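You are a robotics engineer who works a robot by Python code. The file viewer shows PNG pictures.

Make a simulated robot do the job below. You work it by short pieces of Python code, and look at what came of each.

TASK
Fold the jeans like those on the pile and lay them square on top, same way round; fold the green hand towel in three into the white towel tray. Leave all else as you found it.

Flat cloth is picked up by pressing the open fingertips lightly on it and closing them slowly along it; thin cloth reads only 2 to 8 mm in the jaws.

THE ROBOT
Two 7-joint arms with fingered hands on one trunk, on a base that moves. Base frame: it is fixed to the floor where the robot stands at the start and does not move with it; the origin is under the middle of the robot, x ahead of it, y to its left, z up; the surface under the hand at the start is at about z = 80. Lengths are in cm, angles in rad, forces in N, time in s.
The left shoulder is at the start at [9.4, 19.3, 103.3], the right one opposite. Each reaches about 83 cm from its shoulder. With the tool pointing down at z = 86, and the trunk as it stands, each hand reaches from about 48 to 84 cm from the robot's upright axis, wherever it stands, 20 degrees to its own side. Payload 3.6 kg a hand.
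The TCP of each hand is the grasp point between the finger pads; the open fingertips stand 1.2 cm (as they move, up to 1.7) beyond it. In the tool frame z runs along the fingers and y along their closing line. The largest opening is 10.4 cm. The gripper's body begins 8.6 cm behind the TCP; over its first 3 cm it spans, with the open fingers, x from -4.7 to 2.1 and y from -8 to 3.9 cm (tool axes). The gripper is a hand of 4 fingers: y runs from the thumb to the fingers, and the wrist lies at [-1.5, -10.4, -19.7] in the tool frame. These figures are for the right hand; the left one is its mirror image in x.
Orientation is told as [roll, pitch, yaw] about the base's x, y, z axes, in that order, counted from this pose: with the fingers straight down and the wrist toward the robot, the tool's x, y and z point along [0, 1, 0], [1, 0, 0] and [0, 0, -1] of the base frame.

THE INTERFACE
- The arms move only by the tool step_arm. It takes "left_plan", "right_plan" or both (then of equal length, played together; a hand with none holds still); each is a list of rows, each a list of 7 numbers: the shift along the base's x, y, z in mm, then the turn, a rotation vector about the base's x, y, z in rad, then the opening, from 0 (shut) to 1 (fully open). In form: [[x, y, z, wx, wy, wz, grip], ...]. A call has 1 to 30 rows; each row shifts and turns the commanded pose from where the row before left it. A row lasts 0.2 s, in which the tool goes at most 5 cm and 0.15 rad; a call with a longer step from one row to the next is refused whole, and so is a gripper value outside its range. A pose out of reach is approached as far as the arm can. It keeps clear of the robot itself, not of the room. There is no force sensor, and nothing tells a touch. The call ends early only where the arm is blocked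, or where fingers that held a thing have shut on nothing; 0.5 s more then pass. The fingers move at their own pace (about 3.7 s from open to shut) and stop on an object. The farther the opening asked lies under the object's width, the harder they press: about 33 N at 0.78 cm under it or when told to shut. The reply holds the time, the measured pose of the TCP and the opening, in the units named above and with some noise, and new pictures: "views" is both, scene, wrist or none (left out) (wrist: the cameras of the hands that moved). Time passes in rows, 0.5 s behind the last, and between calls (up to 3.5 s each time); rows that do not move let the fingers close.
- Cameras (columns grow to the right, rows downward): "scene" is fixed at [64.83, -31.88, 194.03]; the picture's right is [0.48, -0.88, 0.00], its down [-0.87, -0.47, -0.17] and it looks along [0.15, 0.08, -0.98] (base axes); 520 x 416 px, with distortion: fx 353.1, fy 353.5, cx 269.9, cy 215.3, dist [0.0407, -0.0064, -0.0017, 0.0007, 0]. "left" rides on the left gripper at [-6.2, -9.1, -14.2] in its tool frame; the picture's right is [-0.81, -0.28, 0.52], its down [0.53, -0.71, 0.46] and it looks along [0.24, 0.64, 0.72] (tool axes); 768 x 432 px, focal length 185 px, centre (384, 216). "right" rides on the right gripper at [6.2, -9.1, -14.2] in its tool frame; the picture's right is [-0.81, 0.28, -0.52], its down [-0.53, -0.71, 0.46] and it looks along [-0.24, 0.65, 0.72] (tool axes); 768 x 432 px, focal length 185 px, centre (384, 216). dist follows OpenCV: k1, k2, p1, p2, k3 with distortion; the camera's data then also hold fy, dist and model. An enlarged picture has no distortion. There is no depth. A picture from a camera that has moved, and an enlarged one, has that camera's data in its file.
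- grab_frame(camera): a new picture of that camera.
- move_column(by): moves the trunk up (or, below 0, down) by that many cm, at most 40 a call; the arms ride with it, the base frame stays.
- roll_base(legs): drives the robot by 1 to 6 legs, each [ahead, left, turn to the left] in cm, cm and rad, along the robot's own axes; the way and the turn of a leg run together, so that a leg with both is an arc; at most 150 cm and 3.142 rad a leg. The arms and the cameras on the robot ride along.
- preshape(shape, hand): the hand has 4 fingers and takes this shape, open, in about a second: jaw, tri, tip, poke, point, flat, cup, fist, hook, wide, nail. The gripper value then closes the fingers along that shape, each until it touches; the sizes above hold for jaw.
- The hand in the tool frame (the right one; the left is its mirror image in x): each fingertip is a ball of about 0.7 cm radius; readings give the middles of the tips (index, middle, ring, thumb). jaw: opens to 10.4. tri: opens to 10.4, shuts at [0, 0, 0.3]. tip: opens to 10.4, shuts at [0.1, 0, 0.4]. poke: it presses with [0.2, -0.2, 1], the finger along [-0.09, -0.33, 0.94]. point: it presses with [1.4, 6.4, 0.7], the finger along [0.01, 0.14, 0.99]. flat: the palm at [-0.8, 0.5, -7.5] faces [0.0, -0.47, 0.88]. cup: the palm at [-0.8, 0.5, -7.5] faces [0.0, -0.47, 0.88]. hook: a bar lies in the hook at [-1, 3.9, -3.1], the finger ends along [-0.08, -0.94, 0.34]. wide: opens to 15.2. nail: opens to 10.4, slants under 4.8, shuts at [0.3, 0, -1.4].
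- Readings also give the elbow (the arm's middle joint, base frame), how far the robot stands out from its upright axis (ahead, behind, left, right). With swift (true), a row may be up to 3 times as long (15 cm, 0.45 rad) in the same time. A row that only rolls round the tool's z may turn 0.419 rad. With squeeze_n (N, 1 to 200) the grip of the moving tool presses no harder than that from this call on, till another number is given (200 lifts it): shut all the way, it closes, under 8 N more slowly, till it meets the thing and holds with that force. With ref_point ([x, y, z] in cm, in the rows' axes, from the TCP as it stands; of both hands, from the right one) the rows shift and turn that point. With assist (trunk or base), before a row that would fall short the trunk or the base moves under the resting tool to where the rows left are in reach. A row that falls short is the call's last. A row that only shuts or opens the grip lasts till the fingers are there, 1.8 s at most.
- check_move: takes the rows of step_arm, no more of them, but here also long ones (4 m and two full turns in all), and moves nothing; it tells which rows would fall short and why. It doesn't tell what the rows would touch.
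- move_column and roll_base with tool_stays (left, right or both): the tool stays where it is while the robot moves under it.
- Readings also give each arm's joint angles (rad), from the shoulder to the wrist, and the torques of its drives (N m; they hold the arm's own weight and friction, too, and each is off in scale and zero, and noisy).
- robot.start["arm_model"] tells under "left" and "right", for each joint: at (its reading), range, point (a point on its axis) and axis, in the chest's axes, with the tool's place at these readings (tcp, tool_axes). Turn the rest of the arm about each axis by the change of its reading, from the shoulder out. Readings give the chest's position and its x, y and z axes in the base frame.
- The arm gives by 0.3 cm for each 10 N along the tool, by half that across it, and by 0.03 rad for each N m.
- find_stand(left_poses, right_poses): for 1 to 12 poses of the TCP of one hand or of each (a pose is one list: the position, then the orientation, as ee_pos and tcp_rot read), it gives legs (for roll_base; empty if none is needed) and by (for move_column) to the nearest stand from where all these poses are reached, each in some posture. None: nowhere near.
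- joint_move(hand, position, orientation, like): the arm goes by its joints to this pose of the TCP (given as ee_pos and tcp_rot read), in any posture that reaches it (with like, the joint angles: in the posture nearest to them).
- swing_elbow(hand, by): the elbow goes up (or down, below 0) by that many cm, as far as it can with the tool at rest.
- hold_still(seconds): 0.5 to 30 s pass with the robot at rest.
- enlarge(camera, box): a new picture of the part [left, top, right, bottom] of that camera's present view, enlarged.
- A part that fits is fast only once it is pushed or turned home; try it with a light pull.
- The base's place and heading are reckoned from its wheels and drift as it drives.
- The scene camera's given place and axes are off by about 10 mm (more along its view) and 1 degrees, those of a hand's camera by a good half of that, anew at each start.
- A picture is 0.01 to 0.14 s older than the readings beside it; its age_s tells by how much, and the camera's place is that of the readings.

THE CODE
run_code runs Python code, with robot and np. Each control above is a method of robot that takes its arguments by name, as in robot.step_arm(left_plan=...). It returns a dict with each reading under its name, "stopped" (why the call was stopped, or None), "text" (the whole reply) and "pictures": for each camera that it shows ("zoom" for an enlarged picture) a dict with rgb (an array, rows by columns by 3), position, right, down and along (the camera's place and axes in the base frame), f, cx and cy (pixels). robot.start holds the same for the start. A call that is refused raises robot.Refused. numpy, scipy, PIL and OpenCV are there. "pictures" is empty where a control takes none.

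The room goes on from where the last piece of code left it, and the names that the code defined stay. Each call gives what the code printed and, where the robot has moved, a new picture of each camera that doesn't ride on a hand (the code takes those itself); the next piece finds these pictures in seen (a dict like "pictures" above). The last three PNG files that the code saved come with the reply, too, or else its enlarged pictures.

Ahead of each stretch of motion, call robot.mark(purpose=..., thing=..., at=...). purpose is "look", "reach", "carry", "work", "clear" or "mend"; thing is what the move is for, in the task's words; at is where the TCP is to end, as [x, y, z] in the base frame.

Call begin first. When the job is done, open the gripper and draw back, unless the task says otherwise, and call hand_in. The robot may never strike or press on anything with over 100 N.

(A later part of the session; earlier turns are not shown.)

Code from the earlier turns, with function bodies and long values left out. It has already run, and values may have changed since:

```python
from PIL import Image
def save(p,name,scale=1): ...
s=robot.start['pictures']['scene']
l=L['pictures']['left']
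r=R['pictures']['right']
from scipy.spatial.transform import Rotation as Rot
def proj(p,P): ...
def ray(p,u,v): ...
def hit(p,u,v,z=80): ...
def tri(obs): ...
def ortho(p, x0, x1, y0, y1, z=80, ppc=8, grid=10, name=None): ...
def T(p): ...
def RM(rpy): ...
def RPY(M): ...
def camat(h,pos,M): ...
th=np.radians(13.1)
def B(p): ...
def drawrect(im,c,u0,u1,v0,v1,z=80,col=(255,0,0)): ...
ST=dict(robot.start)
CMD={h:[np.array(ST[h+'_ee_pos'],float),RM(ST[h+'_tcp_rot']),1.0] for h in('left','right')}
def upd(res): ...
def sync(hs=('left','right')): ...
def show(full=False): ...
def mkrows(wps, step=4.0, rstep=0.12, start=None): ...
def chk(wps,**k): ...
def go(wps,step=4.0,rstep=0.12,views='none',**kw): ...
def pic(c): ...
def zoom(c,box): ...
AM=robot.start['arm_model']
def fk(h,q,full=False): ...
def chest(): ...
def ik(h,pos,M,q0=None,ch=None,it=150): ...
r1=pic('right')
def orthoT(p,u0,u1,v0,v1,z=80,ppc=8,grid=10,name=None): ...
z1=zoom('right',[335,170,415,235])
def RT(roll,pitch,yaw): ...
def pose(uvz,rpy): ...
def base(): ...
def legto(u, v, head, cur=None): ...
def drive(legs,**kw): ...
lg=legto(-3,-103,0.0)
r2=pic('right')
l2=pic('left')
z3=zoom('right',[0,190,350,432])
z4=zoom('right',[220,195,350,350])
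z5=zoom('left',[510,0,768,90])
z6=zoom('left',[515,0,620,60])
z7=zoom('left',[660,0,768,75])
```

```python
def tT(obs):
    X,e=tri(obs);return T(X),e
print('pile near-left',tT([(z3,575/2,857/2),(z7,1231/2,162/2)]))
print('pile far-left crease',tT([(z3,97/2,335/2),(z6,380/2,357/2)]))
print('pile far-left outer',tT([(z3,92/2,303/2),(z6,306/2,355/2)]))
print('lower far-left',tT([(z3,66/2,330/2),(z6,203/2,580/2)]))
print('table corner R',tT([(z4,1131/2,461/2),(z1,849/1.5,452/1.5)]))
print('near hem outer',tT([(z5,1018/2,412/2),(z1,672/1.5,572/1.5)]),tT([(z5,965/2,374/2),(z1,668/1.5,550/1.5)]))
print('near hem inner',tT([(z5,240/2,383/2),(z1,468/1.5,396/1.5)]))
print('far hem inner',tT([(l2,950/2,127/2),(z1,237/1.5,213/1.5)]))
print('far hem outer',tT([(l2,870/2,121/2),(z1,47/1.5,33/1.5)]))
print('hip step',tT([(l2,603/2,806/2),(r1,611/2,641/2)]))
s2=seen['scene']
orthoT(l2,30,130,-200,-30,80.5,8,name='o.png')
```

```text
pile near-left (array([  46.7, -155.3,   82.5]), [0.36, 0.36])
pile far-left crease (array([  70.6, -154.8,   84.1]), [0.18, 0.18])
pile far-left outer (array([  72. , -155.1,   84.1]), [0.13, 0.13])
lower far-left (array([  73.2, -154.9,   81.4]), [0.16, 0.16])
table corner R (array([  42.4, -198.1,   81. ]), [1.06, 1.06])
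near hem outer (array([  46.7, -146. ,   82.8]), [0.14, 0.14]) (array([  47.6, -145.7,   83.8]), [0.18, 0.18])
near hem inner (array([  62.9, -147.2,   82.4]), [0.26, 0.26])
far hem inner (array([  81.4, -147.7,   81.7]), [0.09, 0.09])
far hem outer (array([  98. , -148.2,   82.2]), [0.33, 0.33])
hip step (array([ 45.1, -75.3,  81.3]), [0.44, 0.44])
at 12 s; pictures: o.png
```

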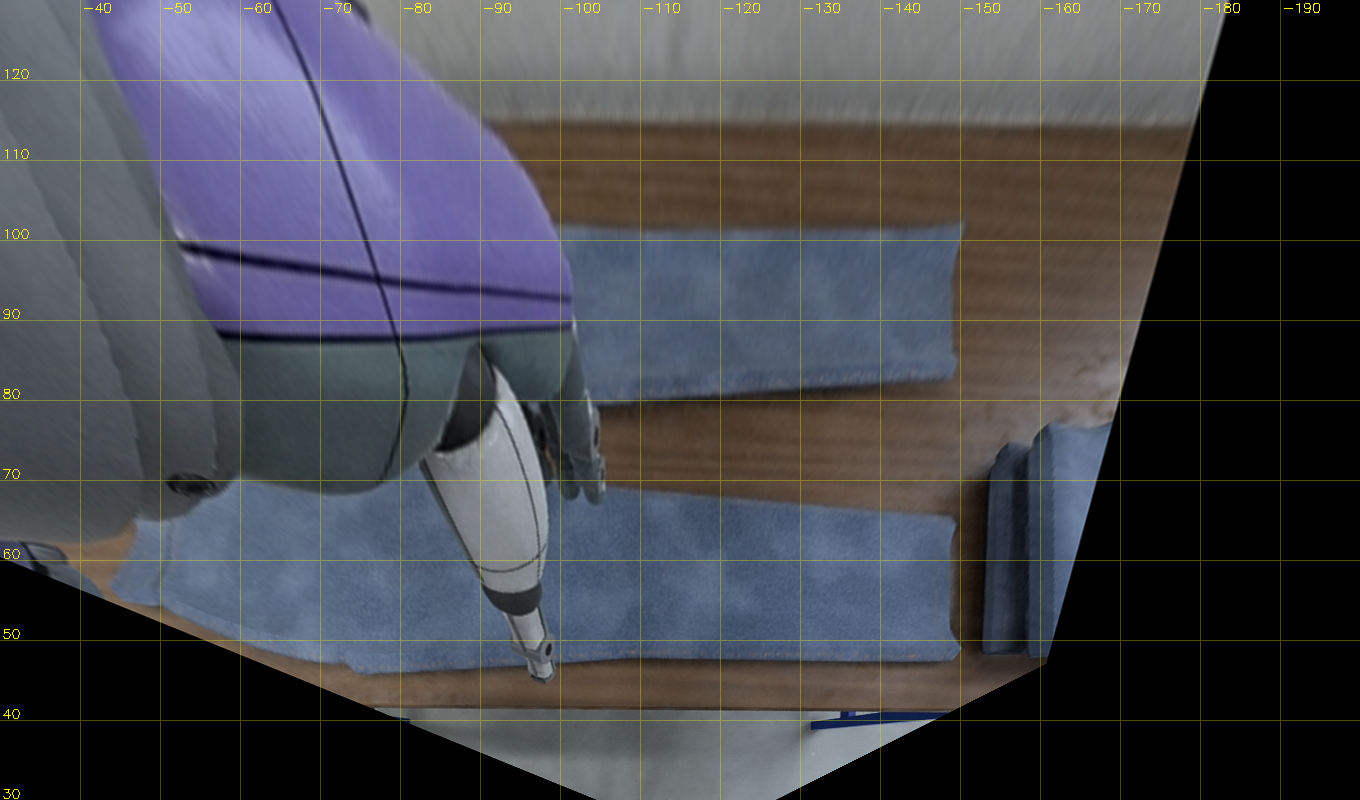

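```python
def asif(stand):
    # returns f(uvz,rpy_table)->(pos,M) as it'd be relative to the robot if it stood at stand (u,v,heading rel. table)
    x,y,h=base();g=B([stand[0],stand[1]]);hh=th+(stand[2] if len(stand)>2 else 0)
    Rz=Rot.from_euler('z',h-hh).as_matrix()
    def f(uvz,rpy,g_=None):
        p=B(uvz)-np.array([g[0],g[1],0]);return (Rz@p+np.array([x,y,0]),Rz@RT(*rpy),g_)
    return f
def P(uvz,rpy,g=None): return (B(uvz),RT(*rpy),g)
def chk(wps,**k):
    rows,cur=mkrows(wps,step=400,rstep=3,**k)
    res=robot.check_move(**{h+'_plan':v for h,v in rows.items()});print('\n'.join(t for t in res['text'].split('\n') if 'fingertips' not in t));return res
for u0 in (25,27,29):
    f=asif((u0,-101))
    print(u0)
    chk([dict(left=f([93.5,-53,90],[0,0,0.15]),right=f([98.5,-143.5,90],[0,0,-0.15])),
         dict(left=f([93.5,-53,81],[0,0,0.15]),right=f([98.5,-143.5,81],[0,0,-0.15])),
         dict(left=f([85,-53,96],[0,-0.3,0.1]),right=f([88,-143.5,103],[0,-0.3,-0.1]))])
    print(ik('left',*f([93.5,-53,81],[0,0,0.15])[:2]),ik('right',*f([98.5,-143.5,81],[0,0,-0.15])[:2]))
```

```text
25
every row is in reach
(array([ 1.81627486,  0.91154468, -0.85304204,  0.91875365,  1.10815654,
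       -1.09130181,  0.04251481]), np.float64(0.0009276748652221068), np.float64(1.9494714127232995e-05)) (array([ 2.02863025,  0.73952007, -1.22944304,  0.74159976, -1.90908462,
        0.9834799 , -2.99719515]), np.float64(0.013278151683356653), np.float64(0.00016423030869170717))
27
every row is in reach
(array([ 1.75435859,  0.99629968, -0.84443276,  1.06471009,  1.12398904,
       -1.09984405,  0.11124693]), np.float64(0.004873042951318863), np.float64(4.847414925469934e-05)) (array([ 2.00426083,  0.84586959, -1.25064811,  0.93460926, -1.92670016,
        0.99755225, -2.8929585 ]), np.float64(0.019744026200410922), np.float64(0.00021164628614433754))
29
every row is in reach
(array([ 1.6979976 ,  1.07535871, -0.83617185,  1.18863223,  1.14346165,
       -1.09854614,  0.16873158]), np.float64(0.0014400689273932267), np.float64(2.3245615433954628e-05)) (array([ 1.98597792,  0.9335963 , -1.26401517,  1.08589676, -1.94023266,
        1.00664103, -2.81539084]), np.float64(0.006739576955916249), np.float64(9.394253240503089e-05))
at 12 s; pictures: scene
```

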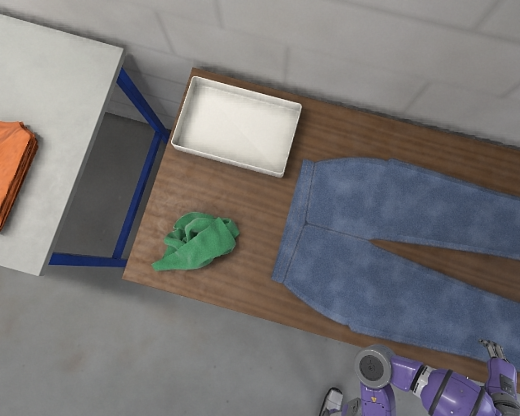

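```python
np.set_printoptions(precision=2,suppress=True,linewidth=150)
def rf(xyz,rpy):
    x,y,h=base();Rz=Rot.from_euler('z',h).as_matrix();return Rz@np.array(xyz,float)+[x,y,0],Rz@RM(rpy)
def track(h,poses,q0):
    q=np.array(q0,float);prev=None
    for (p,M) in poses:
        if prev is None: q,e1,e2=ik(h,p,M,q)
        else:
            rv=Rot.from_matrix(M@prev[1].T).as_rotvec()
            for t in np.linspace(0,1,9)[1:]:
                q,e1,e2=ik(h,prev[0]+t*(p-prev[0]),Rot.from_rotvec(rv*t).as_matrix()@prev[1],q,it=40)
        prev=(p,M);print('  ',q,round(e1,2),round(e2,2))
    return q
seq=[rf([70,-43,81],[0,0,-0.15]),rf([60,-43,103],[0,-0.3,-0.1]),rf([45,-43,83],[0,-0.7,0]),rf([48,-20,95],[0,0,0.8]),rf([45,10,82],[0,0,1.57]),rf([45,-20,105],[0,-0.4,1.57]),rf([45,-50,86],[0,-0.7,1.57]),rf([45,-18,82],[0,-0.7,1.57])]
print('as is');track('right',seq,[2.0,.85,-1.25,.93,-1.93,1.0,-2.9])
print('flipped');track('right',seq,[2.0,.85,-1.25,.93,1.2,-1.0,0.25])
seqL=[rf([70,43,81],[0,0,0.15]),rf([60,43,103],[0,-0.3,0.1]),rf([45,43,83],[0,-0.7,0]),rf([48,20,95],[0,0,-0.8]),rf([45,-10,82],[0,0,-1.57]),rf([45,20,105],[0,-0.4,-1.57]),rf([45,50,86],[0,-0.7,-1.57]),rf([45,18,82],[0,-0.7,-1.57])]
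print('left');track('left',seqL,[1.75,1,-.84,1.06,1.12,-1.1,.11])
```

```text
as is
   [ 1.99  0.91 -1.25  1.03 -1.93  1.   -2.86] 0.0 0.0
   [ 2.22  1.32 -1.08  1.68 -1.91  1.21 -2.7 ] 0.0 0.0
   [ 2.61  2.18 -2.24  2.25 -2.86  0.21 -2.21] 0.03 0.0
   [ 1.77  1.06 -0.61  2.09 -1.57  1.53 -3.  ] 0.2 0.01
   [ 2.58  0.34 -2.05  1.94 -1.52  0.49 -3.  ] 1.33 0.16
   [ 1.72  0.48  0.15  2.03 -1.17  2.01 -3.  ] 8.85 0.21
   [ 1.18  0.51  0.9   1.87 -0.92  2.01 -3.  ] 27.72 0.6
   [ 1.19  0.26  0.38  2.38 -1.32  2.01 -3.  ] 18.37 0.41
flipped
   [ 1.98  0.91 -1.24  1.03  1.21 -1.01  0.29] 0.0 0.0
   [ 2.21  1.32 -1.08  1.68  1.23 -1.21  0.44] 0.0 0.0
   [ 2.5   2.13 -2.19  2.25 -0.09 -0.2   1.35] 0.0 0.0
   [ 0.43  2.56  0.08  2.09 -0.15  0.46  2.3 ] 0.0 0.0
   [-1.09  2.57  1.68  1.92 -1.6   0.95  3.  ] 5.89 0.13
   [-0.98  1.97  2.14  1.71 -0.66  1.44  2.3 ] 0.0 0.0
   [-0.86  1.93  0.94  0.64 -0.    2.01  1.06] 3.36 0.09
   [-0.84  1.91  1.02  1.73 -0.04  1.03  1.17] 0.0 0.0
left
   [ 1.81  0.86 -0.88  1.01  1.03 -1.12  0.19] 0.01 0.0
   [ 1.91  1.27 -0.69  1.66  1.16 -1.3   0.37] 0.0 0.0
   [ 2.45  2.12 -2.15  2.23 -0.23 -0.17  1.5 ] 0.0 0.0
   [ 0.45  2.56  0.04  2.08 -0.12  0.47  2.25] 0.0 0.0
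   [-0.87  2.57  1.42  1.95 -1.47  0.75  2.99] 4.57 0.11
   [-0.85  1.92  1.98  1.7  -0.6   1.43  2.24] 0.0 0.0
   [-0.84  1.92  0.92  0.63 -0.    2.01  1.05] 3.76 0.11
   [-0.82  1.89  1.    1.71 -0.04  1.06  1.17] 0.0 0.0
at 12 s; pictures: none, as the robot has not moved
```

```python
def rodr(a,t):
    K=np.array([[0,-a[2],a[1]],[a[2],0,-a[0]],[-a[1],a[0],0]]);return np.eye(3)+np.sin(t)*K+(1-np.cos(t))*K@K
def dec3(a1,a2,a3,Rm):
    # Rm = R(a1,t1)R(a2,t2)R(a3,t3): two solutions
    v=Rm@a3;out=[]
    A=a1@a3-(a1@a2)*(a2@a3);Bq=a1@np.cross(a2,a3);C=a1@v-(a1@a2)*(a2@a3)
    n=np.hypot(A,Bq);c=np.clip(C/n,-1,1)
    for sg in(1,-1):
        t2=np.arctan2(Bq,A)+sg*np.arccos(c);w=rodr(a2,t2)@a3
        wp=w-a1*(a1@w);vp=v-a1*(a1@v);t1=np.arctan2(a1@np.cross(wp,vp),wp@vp)
        R3=(rodr(a1,t1)@rodr(a2,t2)).T@Rm;x=np.cross(a3,a2);x/=np.linalg.norm(x);y=R3@x
        out.append((t1,t2,np.arctan2(a3@np.cross(x,y),x@y)))
    return out
from scipy.optimize import brentq
def sols(h,pos,M,ch=None,n=72):
    m=AM[h];ax=[np.array(a)/np.linalg.norm(a) for a in m['axis']];pt=[np.array(p,float) for p in m['point']];at=np.array(m['at']);rg=np.array(m['range'])
    cp,cM=ch if ch is not None else chest()
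    Pt=cM.T@(np.array(pos)-cp);Mt=cM.T@M;M0=np.array(m['tool_axes']).T
    Rt=Mt@M0.T;S=pt[1];W0=pt[5];W=Pt+Rt@(W0-np.array(m['tcp']));d=np.linalg.norm(W-S)
    g=lambda t:np.linalg.norm(pt[3]+rodr(ax[3],t)@(W0-pt[3])-S)-d
    lo,hi=0.25-at[3],rg[3,1]-at[3]
    if g(lo)*g(hi)>0:return []
    t4=brentq(g,lo,hi);w=pt[3]+rodr(ax[3],t4)@(W0-pt[3])-S
    Ra=Rot.align_vectors([W-S],[w])[0].as_matrix();out=[]
    for ps in np.linspace(-np.pi,np.pi,n,endpoint=False):
        Rs=rodr((W-S)/d,ps)@Ra
        for a in dec3(ax[0],ax[1],ax[2],Rs):
            for b in dec3(ax[4],ax[5],ax[6],(Rs@rodr(ax[3],t4)).T@Rt):
                q=at+np.r_[a,t4,b];mid=rg.mean(1);q=(q-mid+np.pi)%(2*np.pi)-np.pi+mid
                mg=np.minimum(q-rg[:,0],rg[:,1]-q)
                if mg.min()>0: out.append((mg.min(),q,cp+cM@(S+Rs@(pt[3]-S))))
    return out
def best(h,pos,M,zmin=90,ch=None):
    o=sols(h,pos,M,ch);r_=[]
    for sg in(1,-1):
        c=[x for x in o if np.sign(x[1][5])==sg and x[2][2]>zmin and x[1][0]>0.3]
        if c:
            b=max(c,key=lambda x:x[0]);r_.append('%+d: m%.2f q%s ez%.0f'%(sg,b[0],b[1],b[2][2]))
        else:r_.append('%+d: none'%sg)
    return ' | '.join(r_)
for xyz,rpy in [([70,-43,81],[0,0,-0.15]),([45,-43,83],[0,-0.7,0]),([58,-43,83],[0,-0.7,0]),([50,10,82],[0,0,1.57]),([50,-20,105],[0,-0.4,1.57]),([50,-45,86],[0,-0.7,1.57]),([50,-18,82],[0,-0.7,1.57]),([40,-18,82],[0,-0.7,1.57]),([50,-18,82],[0,-0.7,1.2]),([50,-45,82],[0,0,-1.57]),([50,10,82],[0,-0.5,1.57])]:
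    print(xyz,rpy,best('right',*rf(xyz,rpy)))
```

```text
[70, -43, 81] [0, 0, -0.15] +1: m0.42 q[2.44 0.02 2.14 1.03 1.64 0.82 2.07] ez109 | -1: m0.97 q[ 1.94  0.9  -1.15  1.03  1.16 -1.04  0.27] ez99
[45, -43, 83] [0, -0.7, 0] +1: m0.26 q[ 0.38  2.2  -0.88  2.25  2.04  1.08 -0.17] ez119 | -1: m0.26 q[ 1.22  1.99 -1.36  2.25 -1.11 -0.64  2.68] ez112
[58, -43, 83] [0, -0.7, 0] +1: m0.46 q[ 0.31  1.75 -0.23  1.93  2.4   0.49 -0.7 ] ez107 | -1: m0.59 q[ 0.43  1.69 -0.29  1.93 -0.68 -0.44  2.31] ez105
[50, 10, 82] [0, 0, 1.57] +1: m0.45 q[ 2.51  0.25 -2.03  1.59 -0.9   0.62  2.55] ez111 | -1: m0.73 q[ 2.14  0.33 -1.54  1.59  1.73 -0.97 -0.37] ez101
[50, -20, 105] [0, -0.4, 1.57] +1: m0.55 q[ 2.34  1.07 -1.25  1.49 -0.63  1.45  2.17] ez107 | -1: m0.48 q[ 2.14  1.01 -0.95  1.49  2.38 -1.53 -0.87] ez104
[50, -45, 86] [0, -0.7, 1.57] +1: none | -1: none
[50, -18, 82] [0, -0.7, 1.57] +1: m0.87 q[ 1.88  1.13 -1.54  1.51 -0.25  1.14  1.38] ez98 | -1: m0.39 q[ 1.34  1.   -0.73  1.51  2.47 -1.28 -1.47] ez91
[40, -18, 82] [0, -0.7, 1.57] +1: m0.60 q[ 2.03  1.41 -1.81  1.92 -0.2   0.99  1.27] ez101 | -1: m0.42 q[ 0.76  1.14 -0.24  1.92  2.44 -1.18 -1.42] ez90
[50, -18, 82] [0, -0.7, 1.2] +1: m0.67 q[ 2.05  1.33 -1.81  1.85 -0.04  0.64  1.26] ez101 | -1: m0.51 q[ 0.94  1.12 -0.42  1.85  2.35 -0.82 -1.28] ez90
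[50, -45, 82] [0, 0, -1.57] +1: m0.28 q[ 2.59  1.18 -2.11  1.81 -2.    1.73 -0.98] ez107 | -1: m0.28 q[ 2.59  1.18 -2.11  1.81  1.14 -1.73  2.16] ez107
[50, 10, 82] [0, -0.5, 1.57] +1: m0.82 q[ 2.09  0.54 -1.7   1.69 -0.75  0.47  2.07] ez100 | -1: m0.82 q[ 1.87  0.54 -1.4   1.69  2.03 -0.63 -0.84] ez94
at 12 s; pictures: none, as the robot has not moved
```

```python
S1=(26,-101)
f=asif(S1)
pr=f([97,-143.5,98],[0,0,-0.15]);pl=f([92,-53,98],[0,0,0.15],0.75)
robot.mark(purpose='reach',thing='jeans, far leg',at=B([98.5,-143.5,81]).tolist())
res=upd(robot.joint_move(hand='right',position=pr[0].tolist(),orientation=RPY(pr[1]).tolist(),like=[2.1,0.95,-1.15,1.2,1.16,-1.1,0.3]));sync(['right'])
show(True)
res=go([dict(left=pl,right=(pr[0],pr[1],0.75))],step=4.5)
show(True)
print(ST['left_fingertips'],ST['right_fingertips'])
l3=pic('left');r3=pic('right');save(l3,'l.png',2);save(r3,'r.png',2)
```

```text
left T [  46.8 -104.8   96. ] pos [69.34, -91.5, 96.04] rot [0.0, 0.0, 0.009] w 10.36 err [-0.02 -0.02  0.02] elb [ 40.6 -76.6 100.8]
   q [2.047, 0.585, -0.93, 2.18, 1.07, -2.007, 1.265] tau [13.87, -0.24, 6.96, -2.12, -0.56, 0.34, 0.12]
right T [  57.2 -158.7   98. ] pos [91.7, -141.59, 98.01] rot [-0.002, 0.002, -0.141] w 10.38 err [0. 0. 0.] elb [  22.5 -146.8  105.5]
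   q [2.215, 0.712, -0.866, 0.796, 0.972, -1.422, 0.086] tau [16.47, -0.14, 5.27, 4.2, 0.02, 0.55, 0.0]
base [20.28, -99.86, 0.011] [  -2.9 -101.9] trunk [-26.0, 27.6] chest [   4.8 -104.   104.5] out [78.0, 29.0, 42.0, 48.0] stopped None t 17.5
left T [ 71.9 -69.2  98.1] pos [85.74, -51.09, 98.11] rot [0.0, 0.002, 0.159] w 7.8 err [-0.01  0.04  0.11] elb [ 35.5 -66.7 105.3]
   q [2.229, 0.946, -0.981, 0.932, 1.161, -1.415, 0.04] tau [14.83, -0.61, 5.32, 2.41, 0.01, 0.99, 0.18]
right T [  57.2 -158.7   98. ] pos [91.71, -141.6, 98.03] rot [-0.004, 0.002, -0.14] w 8.05 err [-0.03 -0.03  0.03] elb [  22.6 -146.8  105.4]
   q [2.218, 0.71, -0.867, 0.794, 0.972, -1.424, 0.084] tau [16.37, -0.54, 4.73, 3.86, 0.01, 0.62, 0.0]
base [20.28, -99.86, 0.011] [  -2.9 -101.9] trunk [-26.0, 27.6] chest [   4.9 -104.   104.4] out [78.0, 29.0, 54.0, 48.0] stopped None t 20.1
[[-0.61, 4.64, 0.37], [1.06, 4.61, 0.42], [2.68, 4.7, 0.0], [-0.03, -4.69, 0.36]] [[0.62, 4.61, 0.45], [-1.13, 4.56, 0.4], [-2.65, 4.73, 0.02], [-0.15, -4.65, 0.35]]
at 20 s; pictures: scene, l.png, r.png
```

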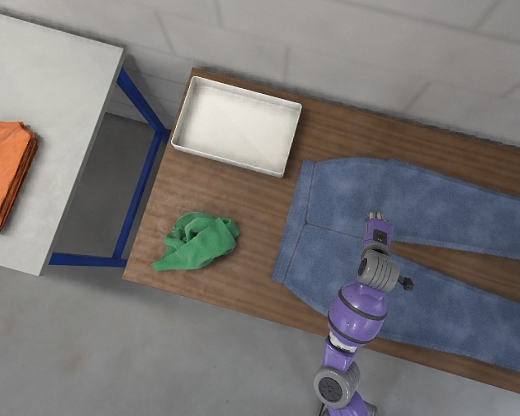

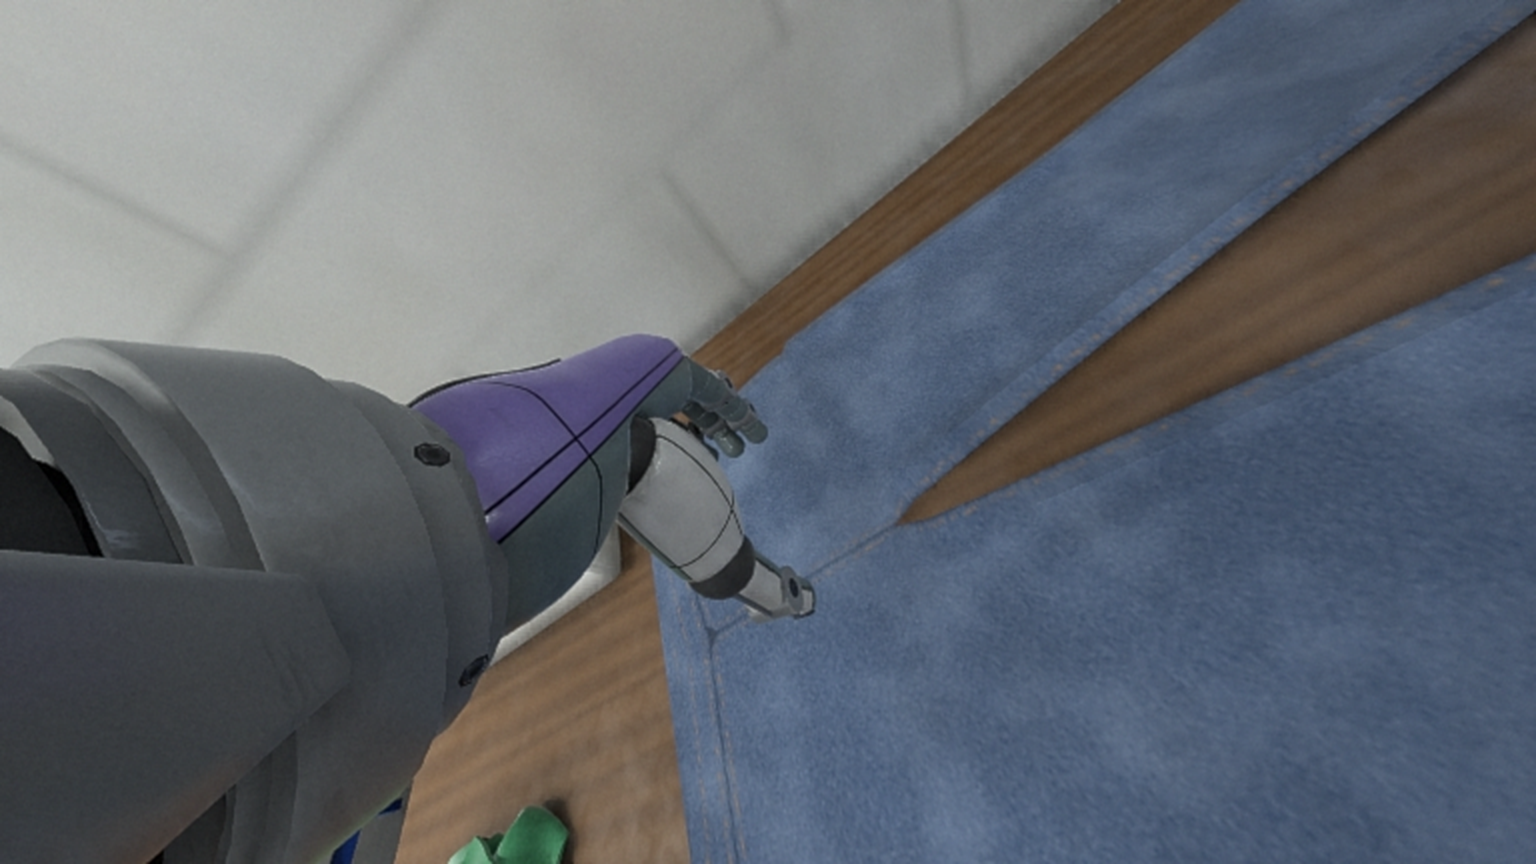

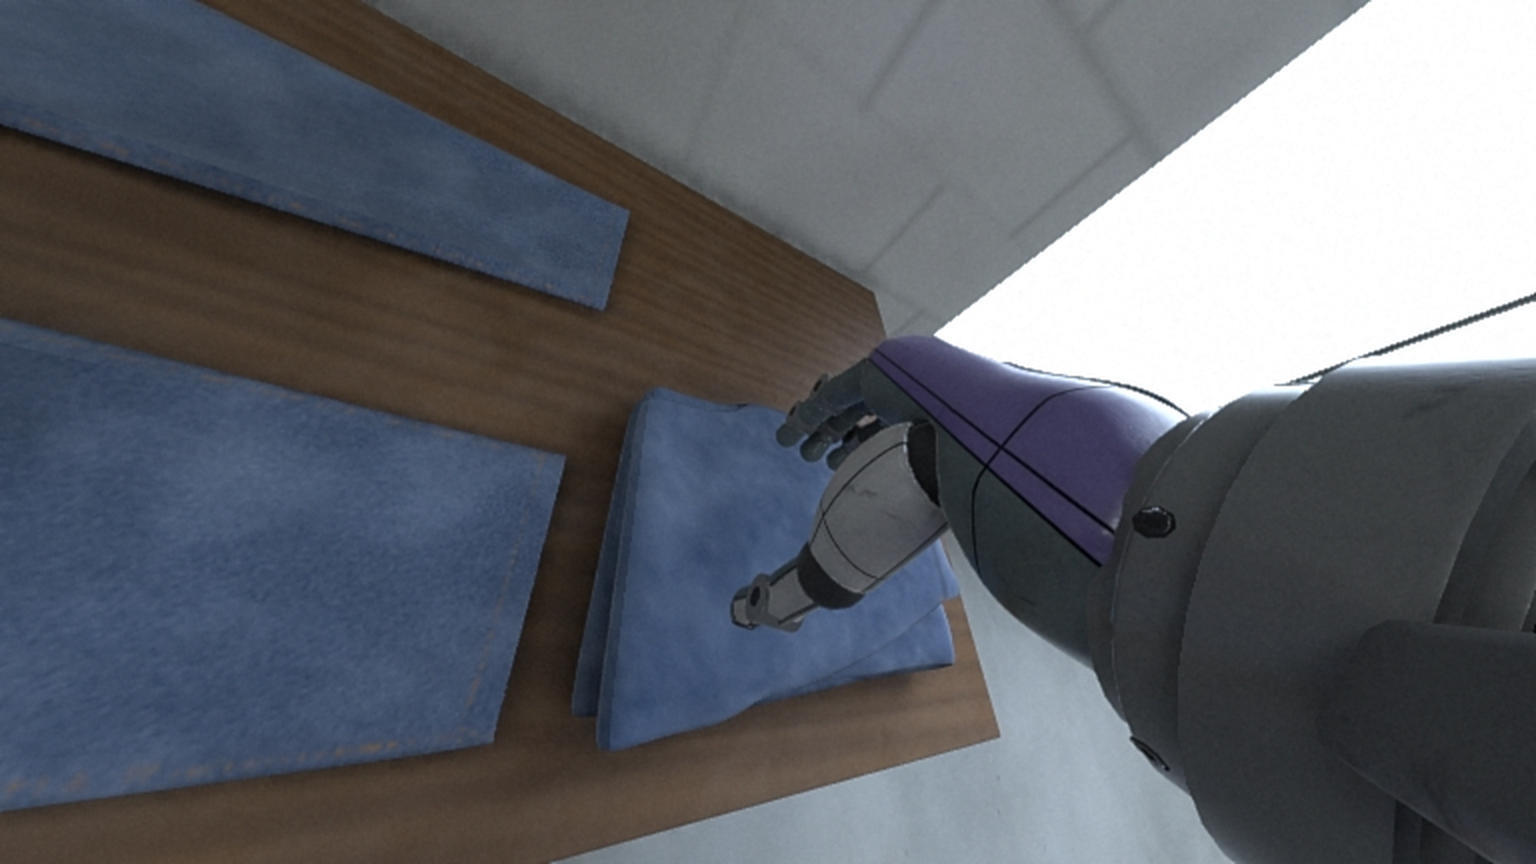

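```python
from scipy.optimize import least_squares
ZS=(520/520)
views={'s':(s,'scene',0),'l':(l,'left',0),'r':(r,'right',0),'r1':(r1,'right',0),'z1':(z1,'right',0),'l2':(l2,'left',1),'r2':(r2,'right',1),'z3':(z3,'right',1),'z4':(z4,'right',1),'z5':(z5,'left',1),'z6':(z6,'left',1),'z7':(z7,'left',1),'l3':(l3,'left',1),'r3':(r3,'right',1)}
sc={'s':2.5,'z1':1.5}
OBS={
'cNR':[('r2',699,555),('r3',1000,737),('z4',1131,461),('z1',849,452)],
'cFR':[('r2',398,289),('r3',874,292)],
'cNL':[('s',307,696),('l',929,677),('r',27,408)],
'cFL':[('s',483,169),('l',660,299)],
'hFO':[('r3',629,211),('l2',870,121),('z1',47,33)],
'hFI':[('r3',604,310),('l2',950,127),('z1',237,213)],
'hNI':[('r3',565,456),('z5',240,383),('z1',468,396)],
'hNO':[('r3',494,742),('z5',1018,412),('z1',672,572)],
'crotch':[('l3',898,523),('r1',430,483),('s',925,599)],
'junc':[('l3',712,638),('r1',70,595),('s',766,559),('l',1075,92)],
'stepF':[('l3',783,351),('r1',270,338),('s',968,402)],
'stepN':[('l2',603,806),('r1',611,641),('s',877,824)],
'tw1':[('s',381,660),('l',939,508),('r',349,349)],
'tw2':[('s',387,677),('l',977,517),('r',364,392)],
'trNL':[('s',430,356),('l',697,328),('r',533,75)],
'trFL':[('s',485,192),('l',657,279),('r',604,34)],
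'trFR':[('s',754,261),('l',809,125),('r',809,187)],
'trNR':[('s',708,436),('l',903,127),('r',807,257)],
'pNL':[('z3',575,857),('z7',1231,162),('r3',600,748)],
'pFL':[('z3',97,335),('z6',380,357),('r3',648,402)],
'pFLo':[('z3',92,303),('z6',306,355),('r3',657,388)],
'pNR':[('z4',968,427),('r3',953,662)],
'pW':[('z4',920,312),('r3',959,595)],
'plNL':[('z7',722,548),('r3',573,714)],
}
def corr(p,cam,par,odo=None):
    q=dict(p);A=np.array([p['right'],p['down'],p['along']]).T
    d=par[cam];A2=A@Rot.from_rotvec(d[3:]).as_matrix();pos=p['position']+A@d[:3]
    if odo is not None:
        c,o=odo;Rz=Rot.from_euler('z',o[2]).as_matrix();pos=Rz@(pos-c)+c+[o[0],o[1],0];A2=Rz@A2
    q['position']=pos;q['right'],q['down'],q['along']=A2.T;return q
ODC={1:np.array([20.28,-99.86,0])}
def BA(OBS,views,verbose=True):
    names=list(OBS);ks=sorted(ODC)
    X0=[tri([(views[v][0],a/sc.get(v,2),b/sc.get(v,2)) for v,a,b in OBS[n]])[0] for n in names]
    no=18+3*len(ks)
    def unpack(x): return dict(scene=x[:6],left=x[6:12],right=x[12:18]),{k:x[18+3*i:21+3*i] for i,k in enumerate(ks)},x[no],x[no+1:].reshape(-1,3)
    def fun(x):
        par,od,zt,X=unpack(x);e=[]
        V={k:corr(p,c,par,(ODC[o],od[o]) if o else None) for k,(p,c,o) in views.items()}
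        for n,Xi in zip(names,X):
            for v,a,b in OBS[n]:
                k=sc.get(v,2);f_=V[v]['f'];sig=max(1.0,f_/500)*(1.0 if n[0] in 'ct' and n!='crotch' else 1.5)
                e+=list(np.nan_to_num((proj(V[v],Xi)-[a/k,b/k])/sig,nan=50))
            if n in('cNR','cFR','cNL','cFL'):e.append((Xi[2]-zt)/.15)
        e+=list(x[:6]/np.r_[.7,.7,1.2,[.011]*3])+list(x[6:12]/np.r_[[.35]*3,[.006]*3])+list(x[12:18]/np.r_[[.35]*3,[.006]*3])
        for k in ks:e+=list(od[k]/[1.5,1.5,.012])
        e.append((zt-80)/1.5)
        return np.array(e)
    o=least_squares(fun,np.r_[np.zeros(no),80,np.ravel(X0)],loss='soft_l1')
    par,od,zt,X=unpack(o.x);C=np.linalg.pinv(o.jac.T@o.jac)
    if verbose:
        print('table z',zt,'+-',C[no,no]**.5,'rms',np.sqrt(np.mean(o.fun**2)),'max',np.abs(o.fun).max())
        for k,v in par.items():print(k,v[:3],np.degrees(v[3:]))
        print({k:(v[:2],np.degrees(v[2])) for k,v in od.items()})
        for n,Xi in zip(names,X):print(n,T(Xi))
    return par,od,zt,dict(zip(names,X))
PAR,OD,ZT,PT=BA(OBS,views)
```

```text
table z 79.38829998090534 +- 0.512175614766394 rms 0.6384318041751263 max 4.630220045615715
scene [ 0.11  0.26 -0.86] [-0.8   0.22  0.16]
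left [ 0.09  0.08 -0.62] [-0.11 -0.13 -0.27]
right [-0.36 -0.06  0.06] [-0.05  0.04  0.42]
{1: (array([ 0.48, -2.22]), np.float64(0.2510055605630883))}
cNR [  42.3 -201.8   79.4]
cFR [ 118.1 -201.    79.4]
cNL [41.4 -1.4 79.4]
cFL [117.   -1.8  79.4]
hFO [  99.9 -151.    81.6]
hFI [  83.1 -151.4   80.5]
hNI [  64.5 -151.8   80.6]
hNO [  47.5 -151.9   80.3]
crotch [ 73.9 -74.8  80.4]
junc [ 73.7 -53.7  80.3]
stepF [101.6 -74.5  80.5]
stepN [ 45.2 -75.7  80.1]
tw1 [48.5 -9.8 81.9]
tw2 [ 46.7 -11.3  80.7]
trNL [87.4 -4.6 84.7]
trFL [111.2  -4.6  84.6]
trFR [111.2 -42.2  84.6]
trNR [ 86.8 -42.2  84.7]
pNL [  46.9 -157.2   83. ]
pFL [  70.8 -156.7   84.6]
pFLo [  72.1 -157.    84.5]
pNR [  49.7 -191.4   82.8]
pW [  56.1 -194.1   83.9]
plNL [  48.4 -155.9   80.3]
at 20 s; pictures: none, as the robot has not moved
```

```python
lg=legto(26,-100.3,th);print(lg)
robot.mark(purpose='reach',thing='jeans, far leg',at=B([98.5,-143.5,98]).tolist())
res=drive([lg]);show()
def cp_(p,c): return corr(p,c,PAR)
l4=pic('left');r4=pic('right');save(l4,'l.png',2);save(r4,'r.png',2)
a=orthoT(cp_(l4,'left'),60,125,-100,-30,80.4,10,grid=5);b=orthoT(cp_(r4,'right'),60,125,-170,-100,80.4,10,grid=5)
Image.fromarray(np.hstack([a,b])).save('o.png')
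```

```text
[28.597566637200963, 4.694396699141098, 0.21763813201125715]
left T [ 91.2 -51.7  98. ] pos [100.55, -29.67, 98.02] rot [0.002, 0.0, 0.389] w 7.86 err [0. 0. 0.] elb [ 55.1 -57.5 105.2]
right T [  97.3 -142.1   98. ] pos [127.02, -116.34, 97.97] rot [0.0, -0.003, 0.091] w 8.05 err [0. 0. 0.] elb [  60.7 -138.7  105.3]
base [48.32, -92.39, 0.239] [  26.1 -100.9] trunk [-25.9, 27.7] chest [  33.8 -100.9  104.3] out [78.0, 29.0, 54.0, 48.0] stopped None t 22.5
at 22 s; pictures: scene, l.png, r.png, o.png
```

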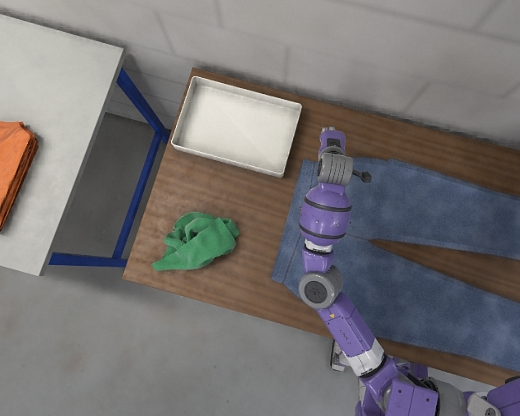

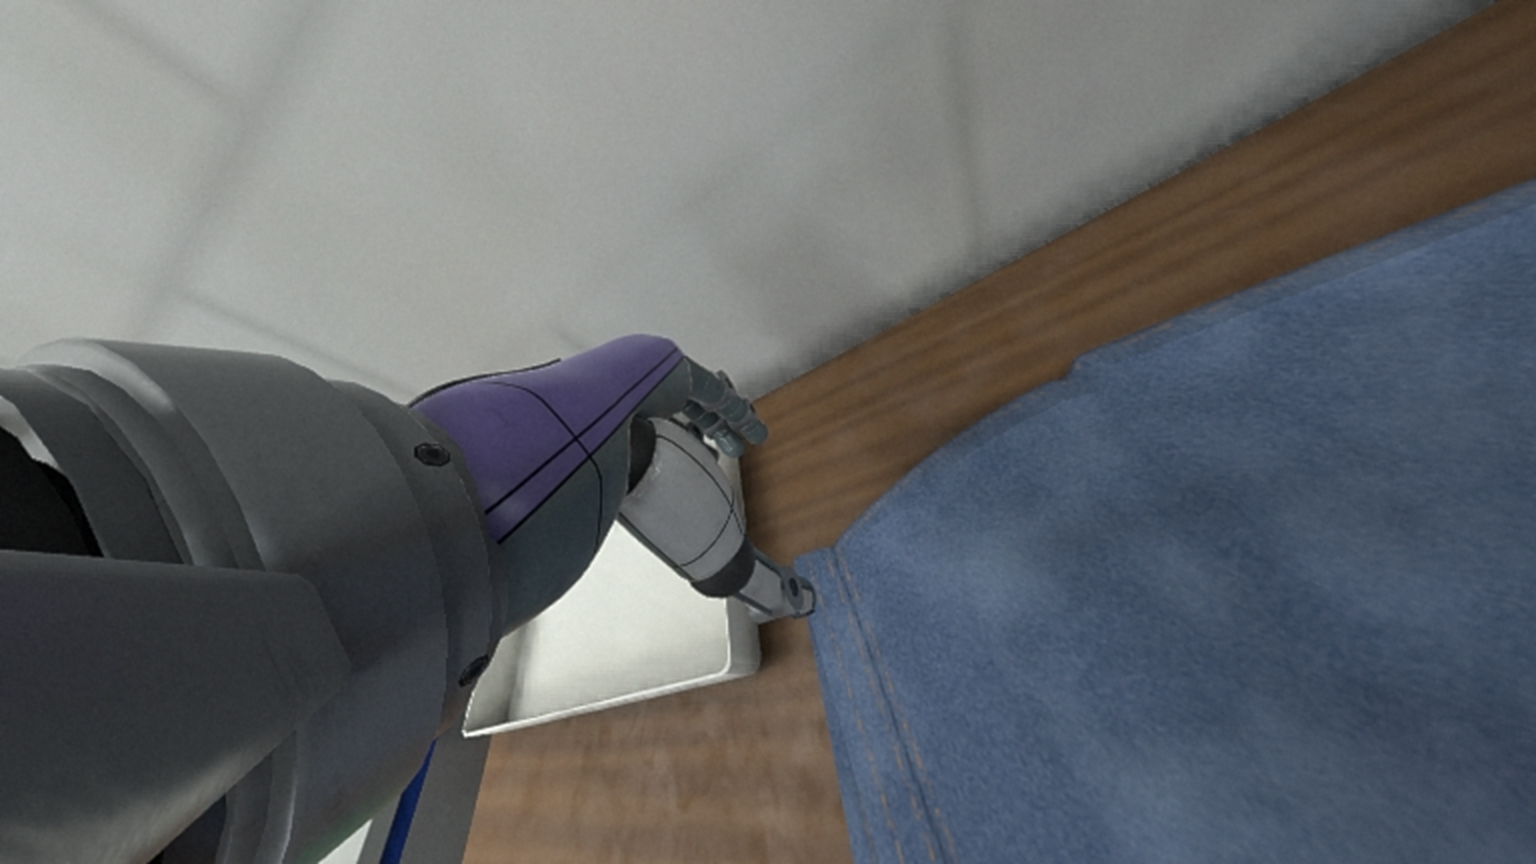

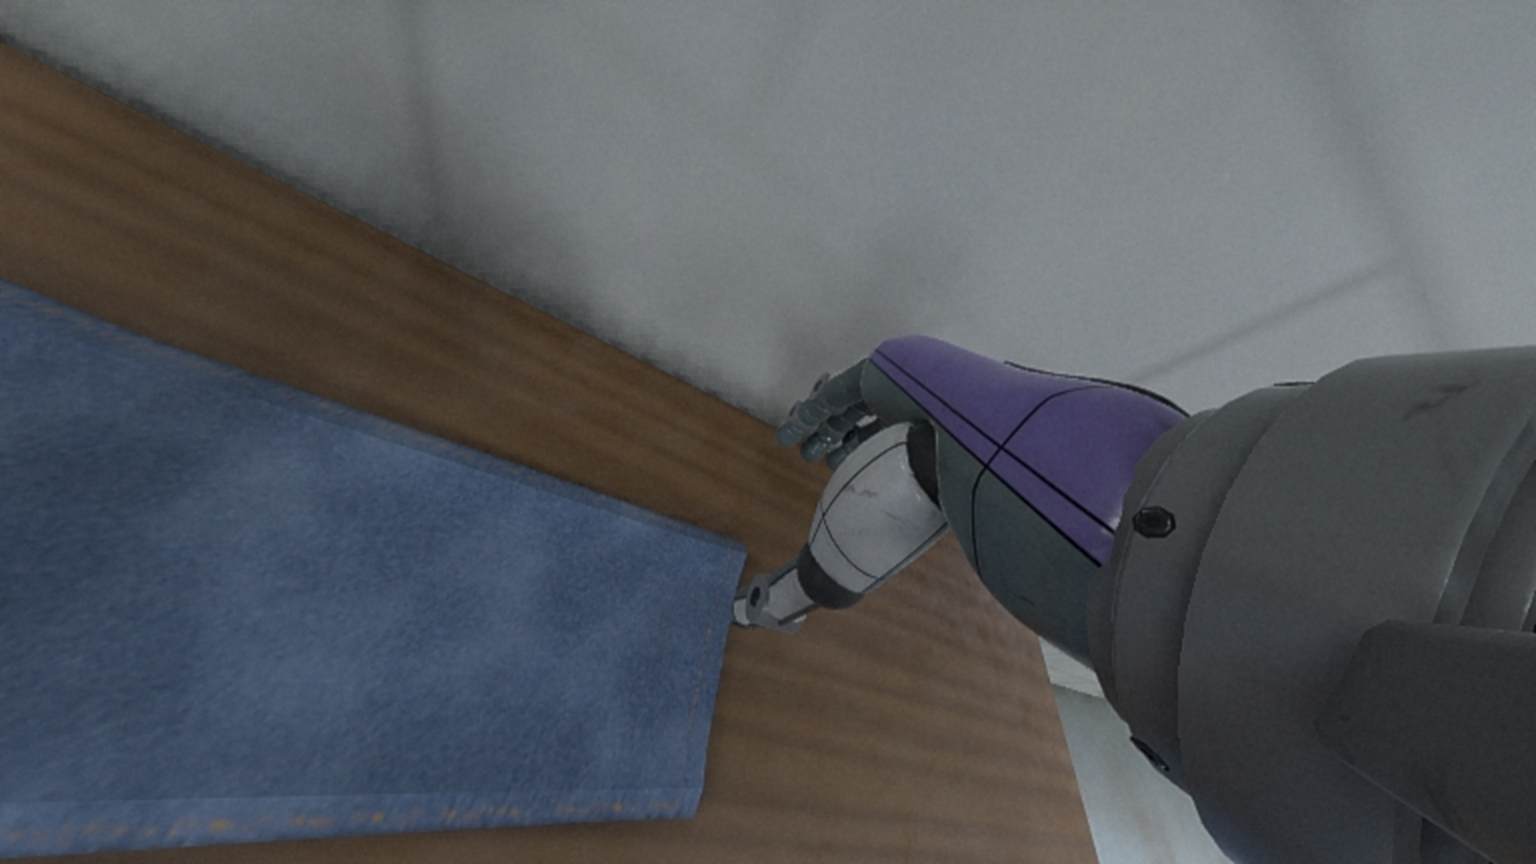

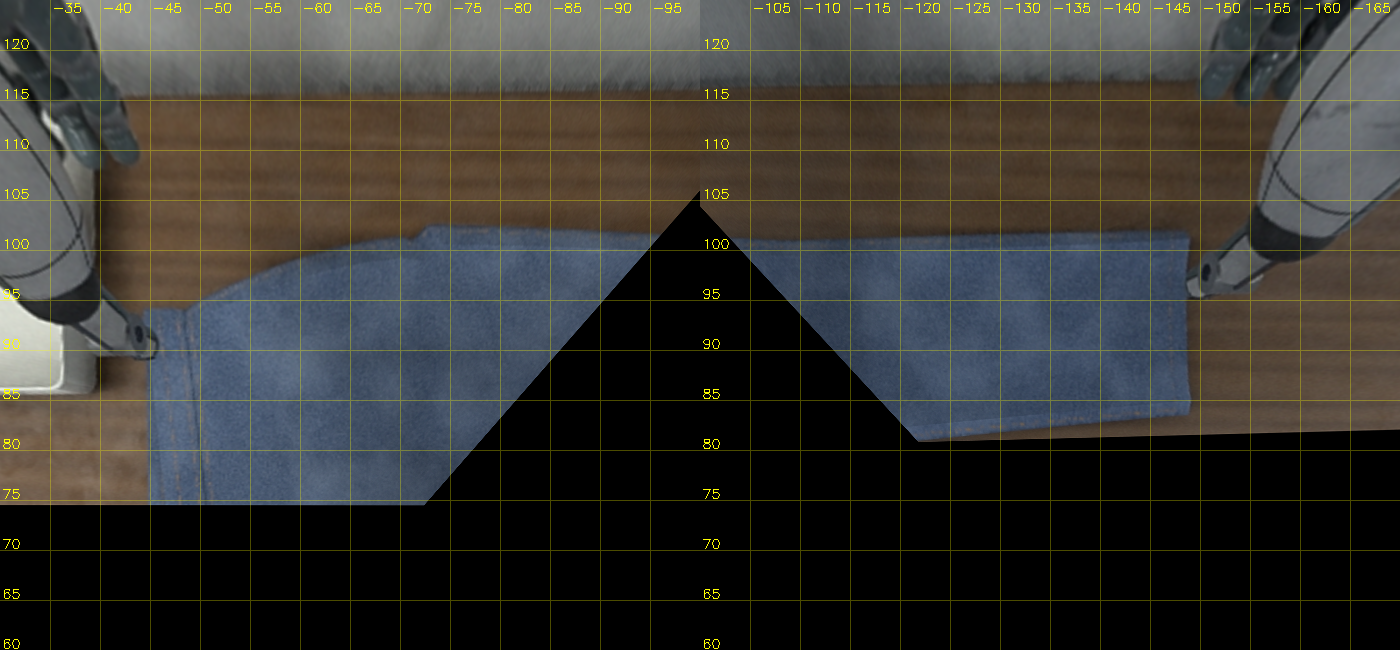

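```python
w=[dict(left=P([93.7,-52,82.8],[0,0,0.15],0.58),right=P([99.5,-143,82.8],[0,0,-0.1],0.58))]
c=chk(w)
if 'every row is in reach' in c['text']:
    robot.mark(purpose='reach',thing='jeans, far leg',at=B([99.5,-143,81]).tolist())
    res=go(w,step=2.5);show(True);print(ST['left_fingertips'],ST['right_fingertips'])
    l5=pic('left');r5=pic('right')
    def hz(): 
        a=zoom('left',[290,170,490,350]);b=zoom('right',[280,170,480,350]);return a,b
    a,b=hz();save(a,'l.png',1.5);save(b,'r.png',1.5)
```

```text
every row is in reach
left T [ 93.7 -51.9  82.9] pos [103.0, -29.35, 82.86] rot [0.002, 0.002, 0.382] w 5.97 err [-0.05  0.06  0.06] elb [ 55.  -57.8  98.6]
   q [1.895, 0.932, -0.951, 0.929, 1.164, -1.105, 0.054] tau [16.06, 1.68, 6.69, 2.3, 0.18, 1.02, 0.04]
right T [  99.5 -143.    82.8] pos [129.31, -116.77, 82.81] rot [0.002, -0.004, 0.129] w 6.13 err [-0.01 -0.04  0.01] elb [  60.7 -138.3   98.2]
   q [1.93, 0.695, -0.812, 0.728, 0.99, -1.124, 0.0] tau [15.89, 4.19, 4.86, 5.21, 0.03, 0.59, 0.09]
base [48.36, -92.37, 0.239] [  26.2 -100.9] trunk [-25.9, 27.7] chest [  33.8 -100.9  104.4] out [80.0, 29.0, 54.0, 49.0] stopped None t 24.4
[[-0.6, 3.67, 0.42], [1.16, 3.65, 0.42], [2.67, 3.76, -0.03], [0.0, -3.78, 0.26]] [[0.61, 3.69, 0.37], [-1.1, 3.68, 0.4], [-2.7, 3.7, 0.02], [0.07, -3.81, 0.3]]
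at 24 s; pictures: scene, l.png, r.png
```

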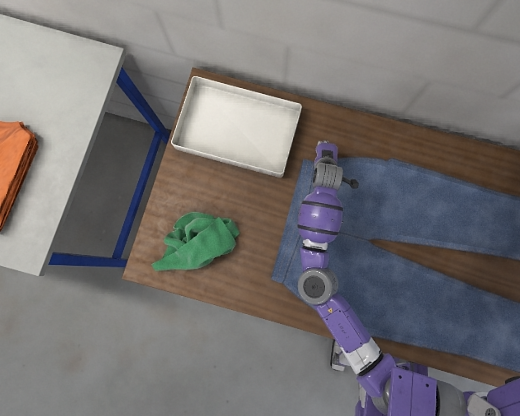

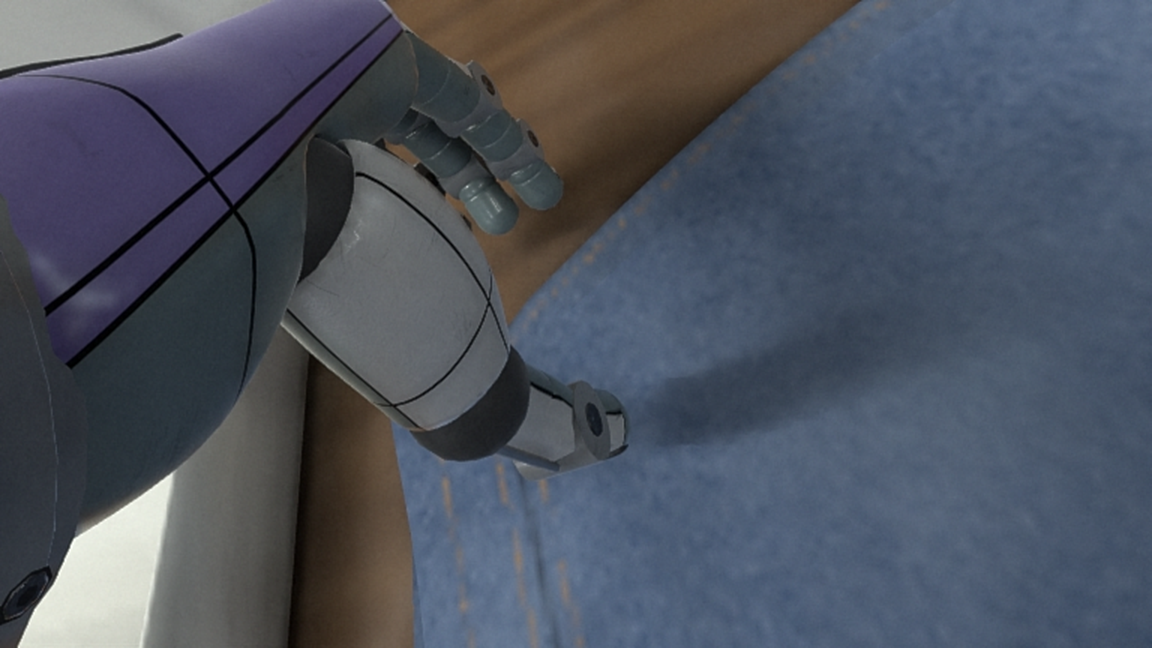

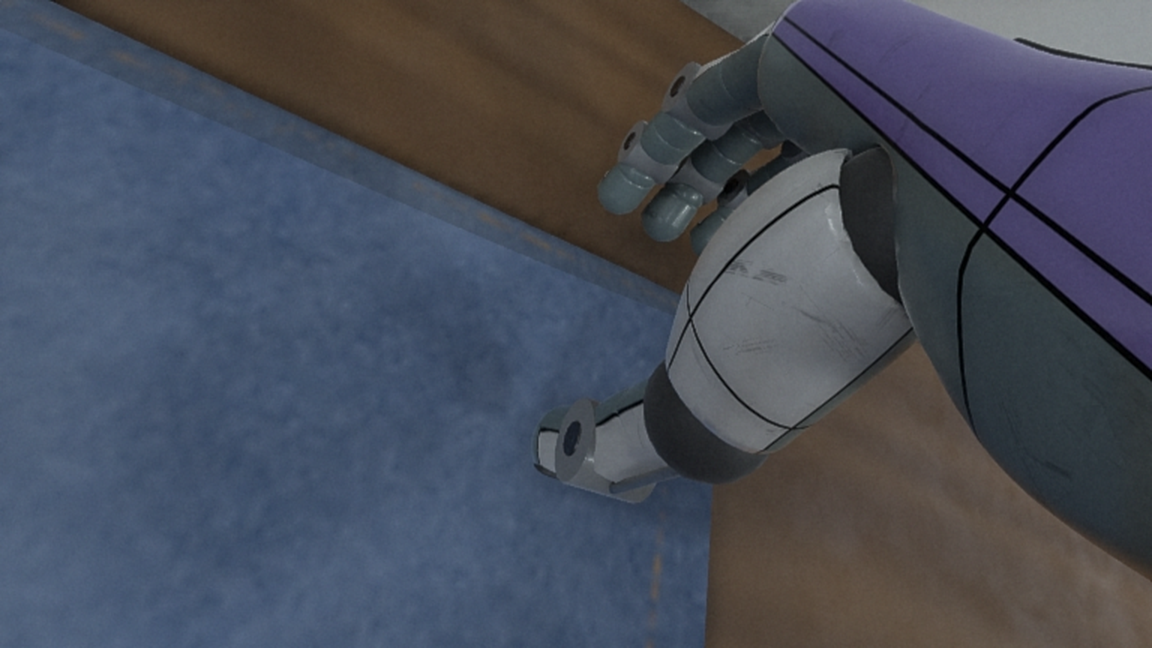

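```python
def brief():
    print(' | '.join('%s z %.2f cmd %.2f w %.2f tau %s tips z %s'%(h[0],ST[h+'_ee_pos'][2],CMD[h][0][2],ST[h+'_gripper_width'],np.array(ST[h+'_joint torques']).round(1),np.array(ST[h+'_fingertips'])[:,2]) for h in('left','right')))
def touch(hs,zs,thr=0.17):
    act=list(hs)
    for z in zs:
        w={h:(np.r_[CMD[h][0][:2],z],None,None) for h in act};w['n']=1
        go([w],step=0.8);brief()
        act=[h for h in act if ST[h+'_ee_pos'][2]-CMD[h][0][2]<thr]
        if not act or ST['stopped']:break
touch(['left','right'],[81.2,80.8,80.4,80.0])
a,b=hz();save(a,'l.png',1.5);save(b,'r.png',1.5)
```

```text
l z 81.34 cmd 81.20 w 5.96 tau [15.5  2.   6.2  1.4  0.1  0.7  0.1] tips z [ 0.42  0.42 -0.03  0.26] | r z 81.37 cmd 81.20 w 6.12 tau [14.3  2.8  4.2  3.4  0.   0.3 -0. ] tips z [0.37 0.4  0.02 0.3 ]
l z 81.26 cmd 80.80 w 5.98 tau [12.2  1.8  3.3  0.2 -0.2  0.2 -0. ] tips z [ 0.42  0.42 -0.03  0.26] | r z 81.34 cmd 81.20 w 5.97 tau [14.7  4.1  4.3  4.7  0.   0.4  0. ] tips z [0.37 0.4  0.02 0.3 ]
at 26 s; pictures: scene, l.png, r.png
```

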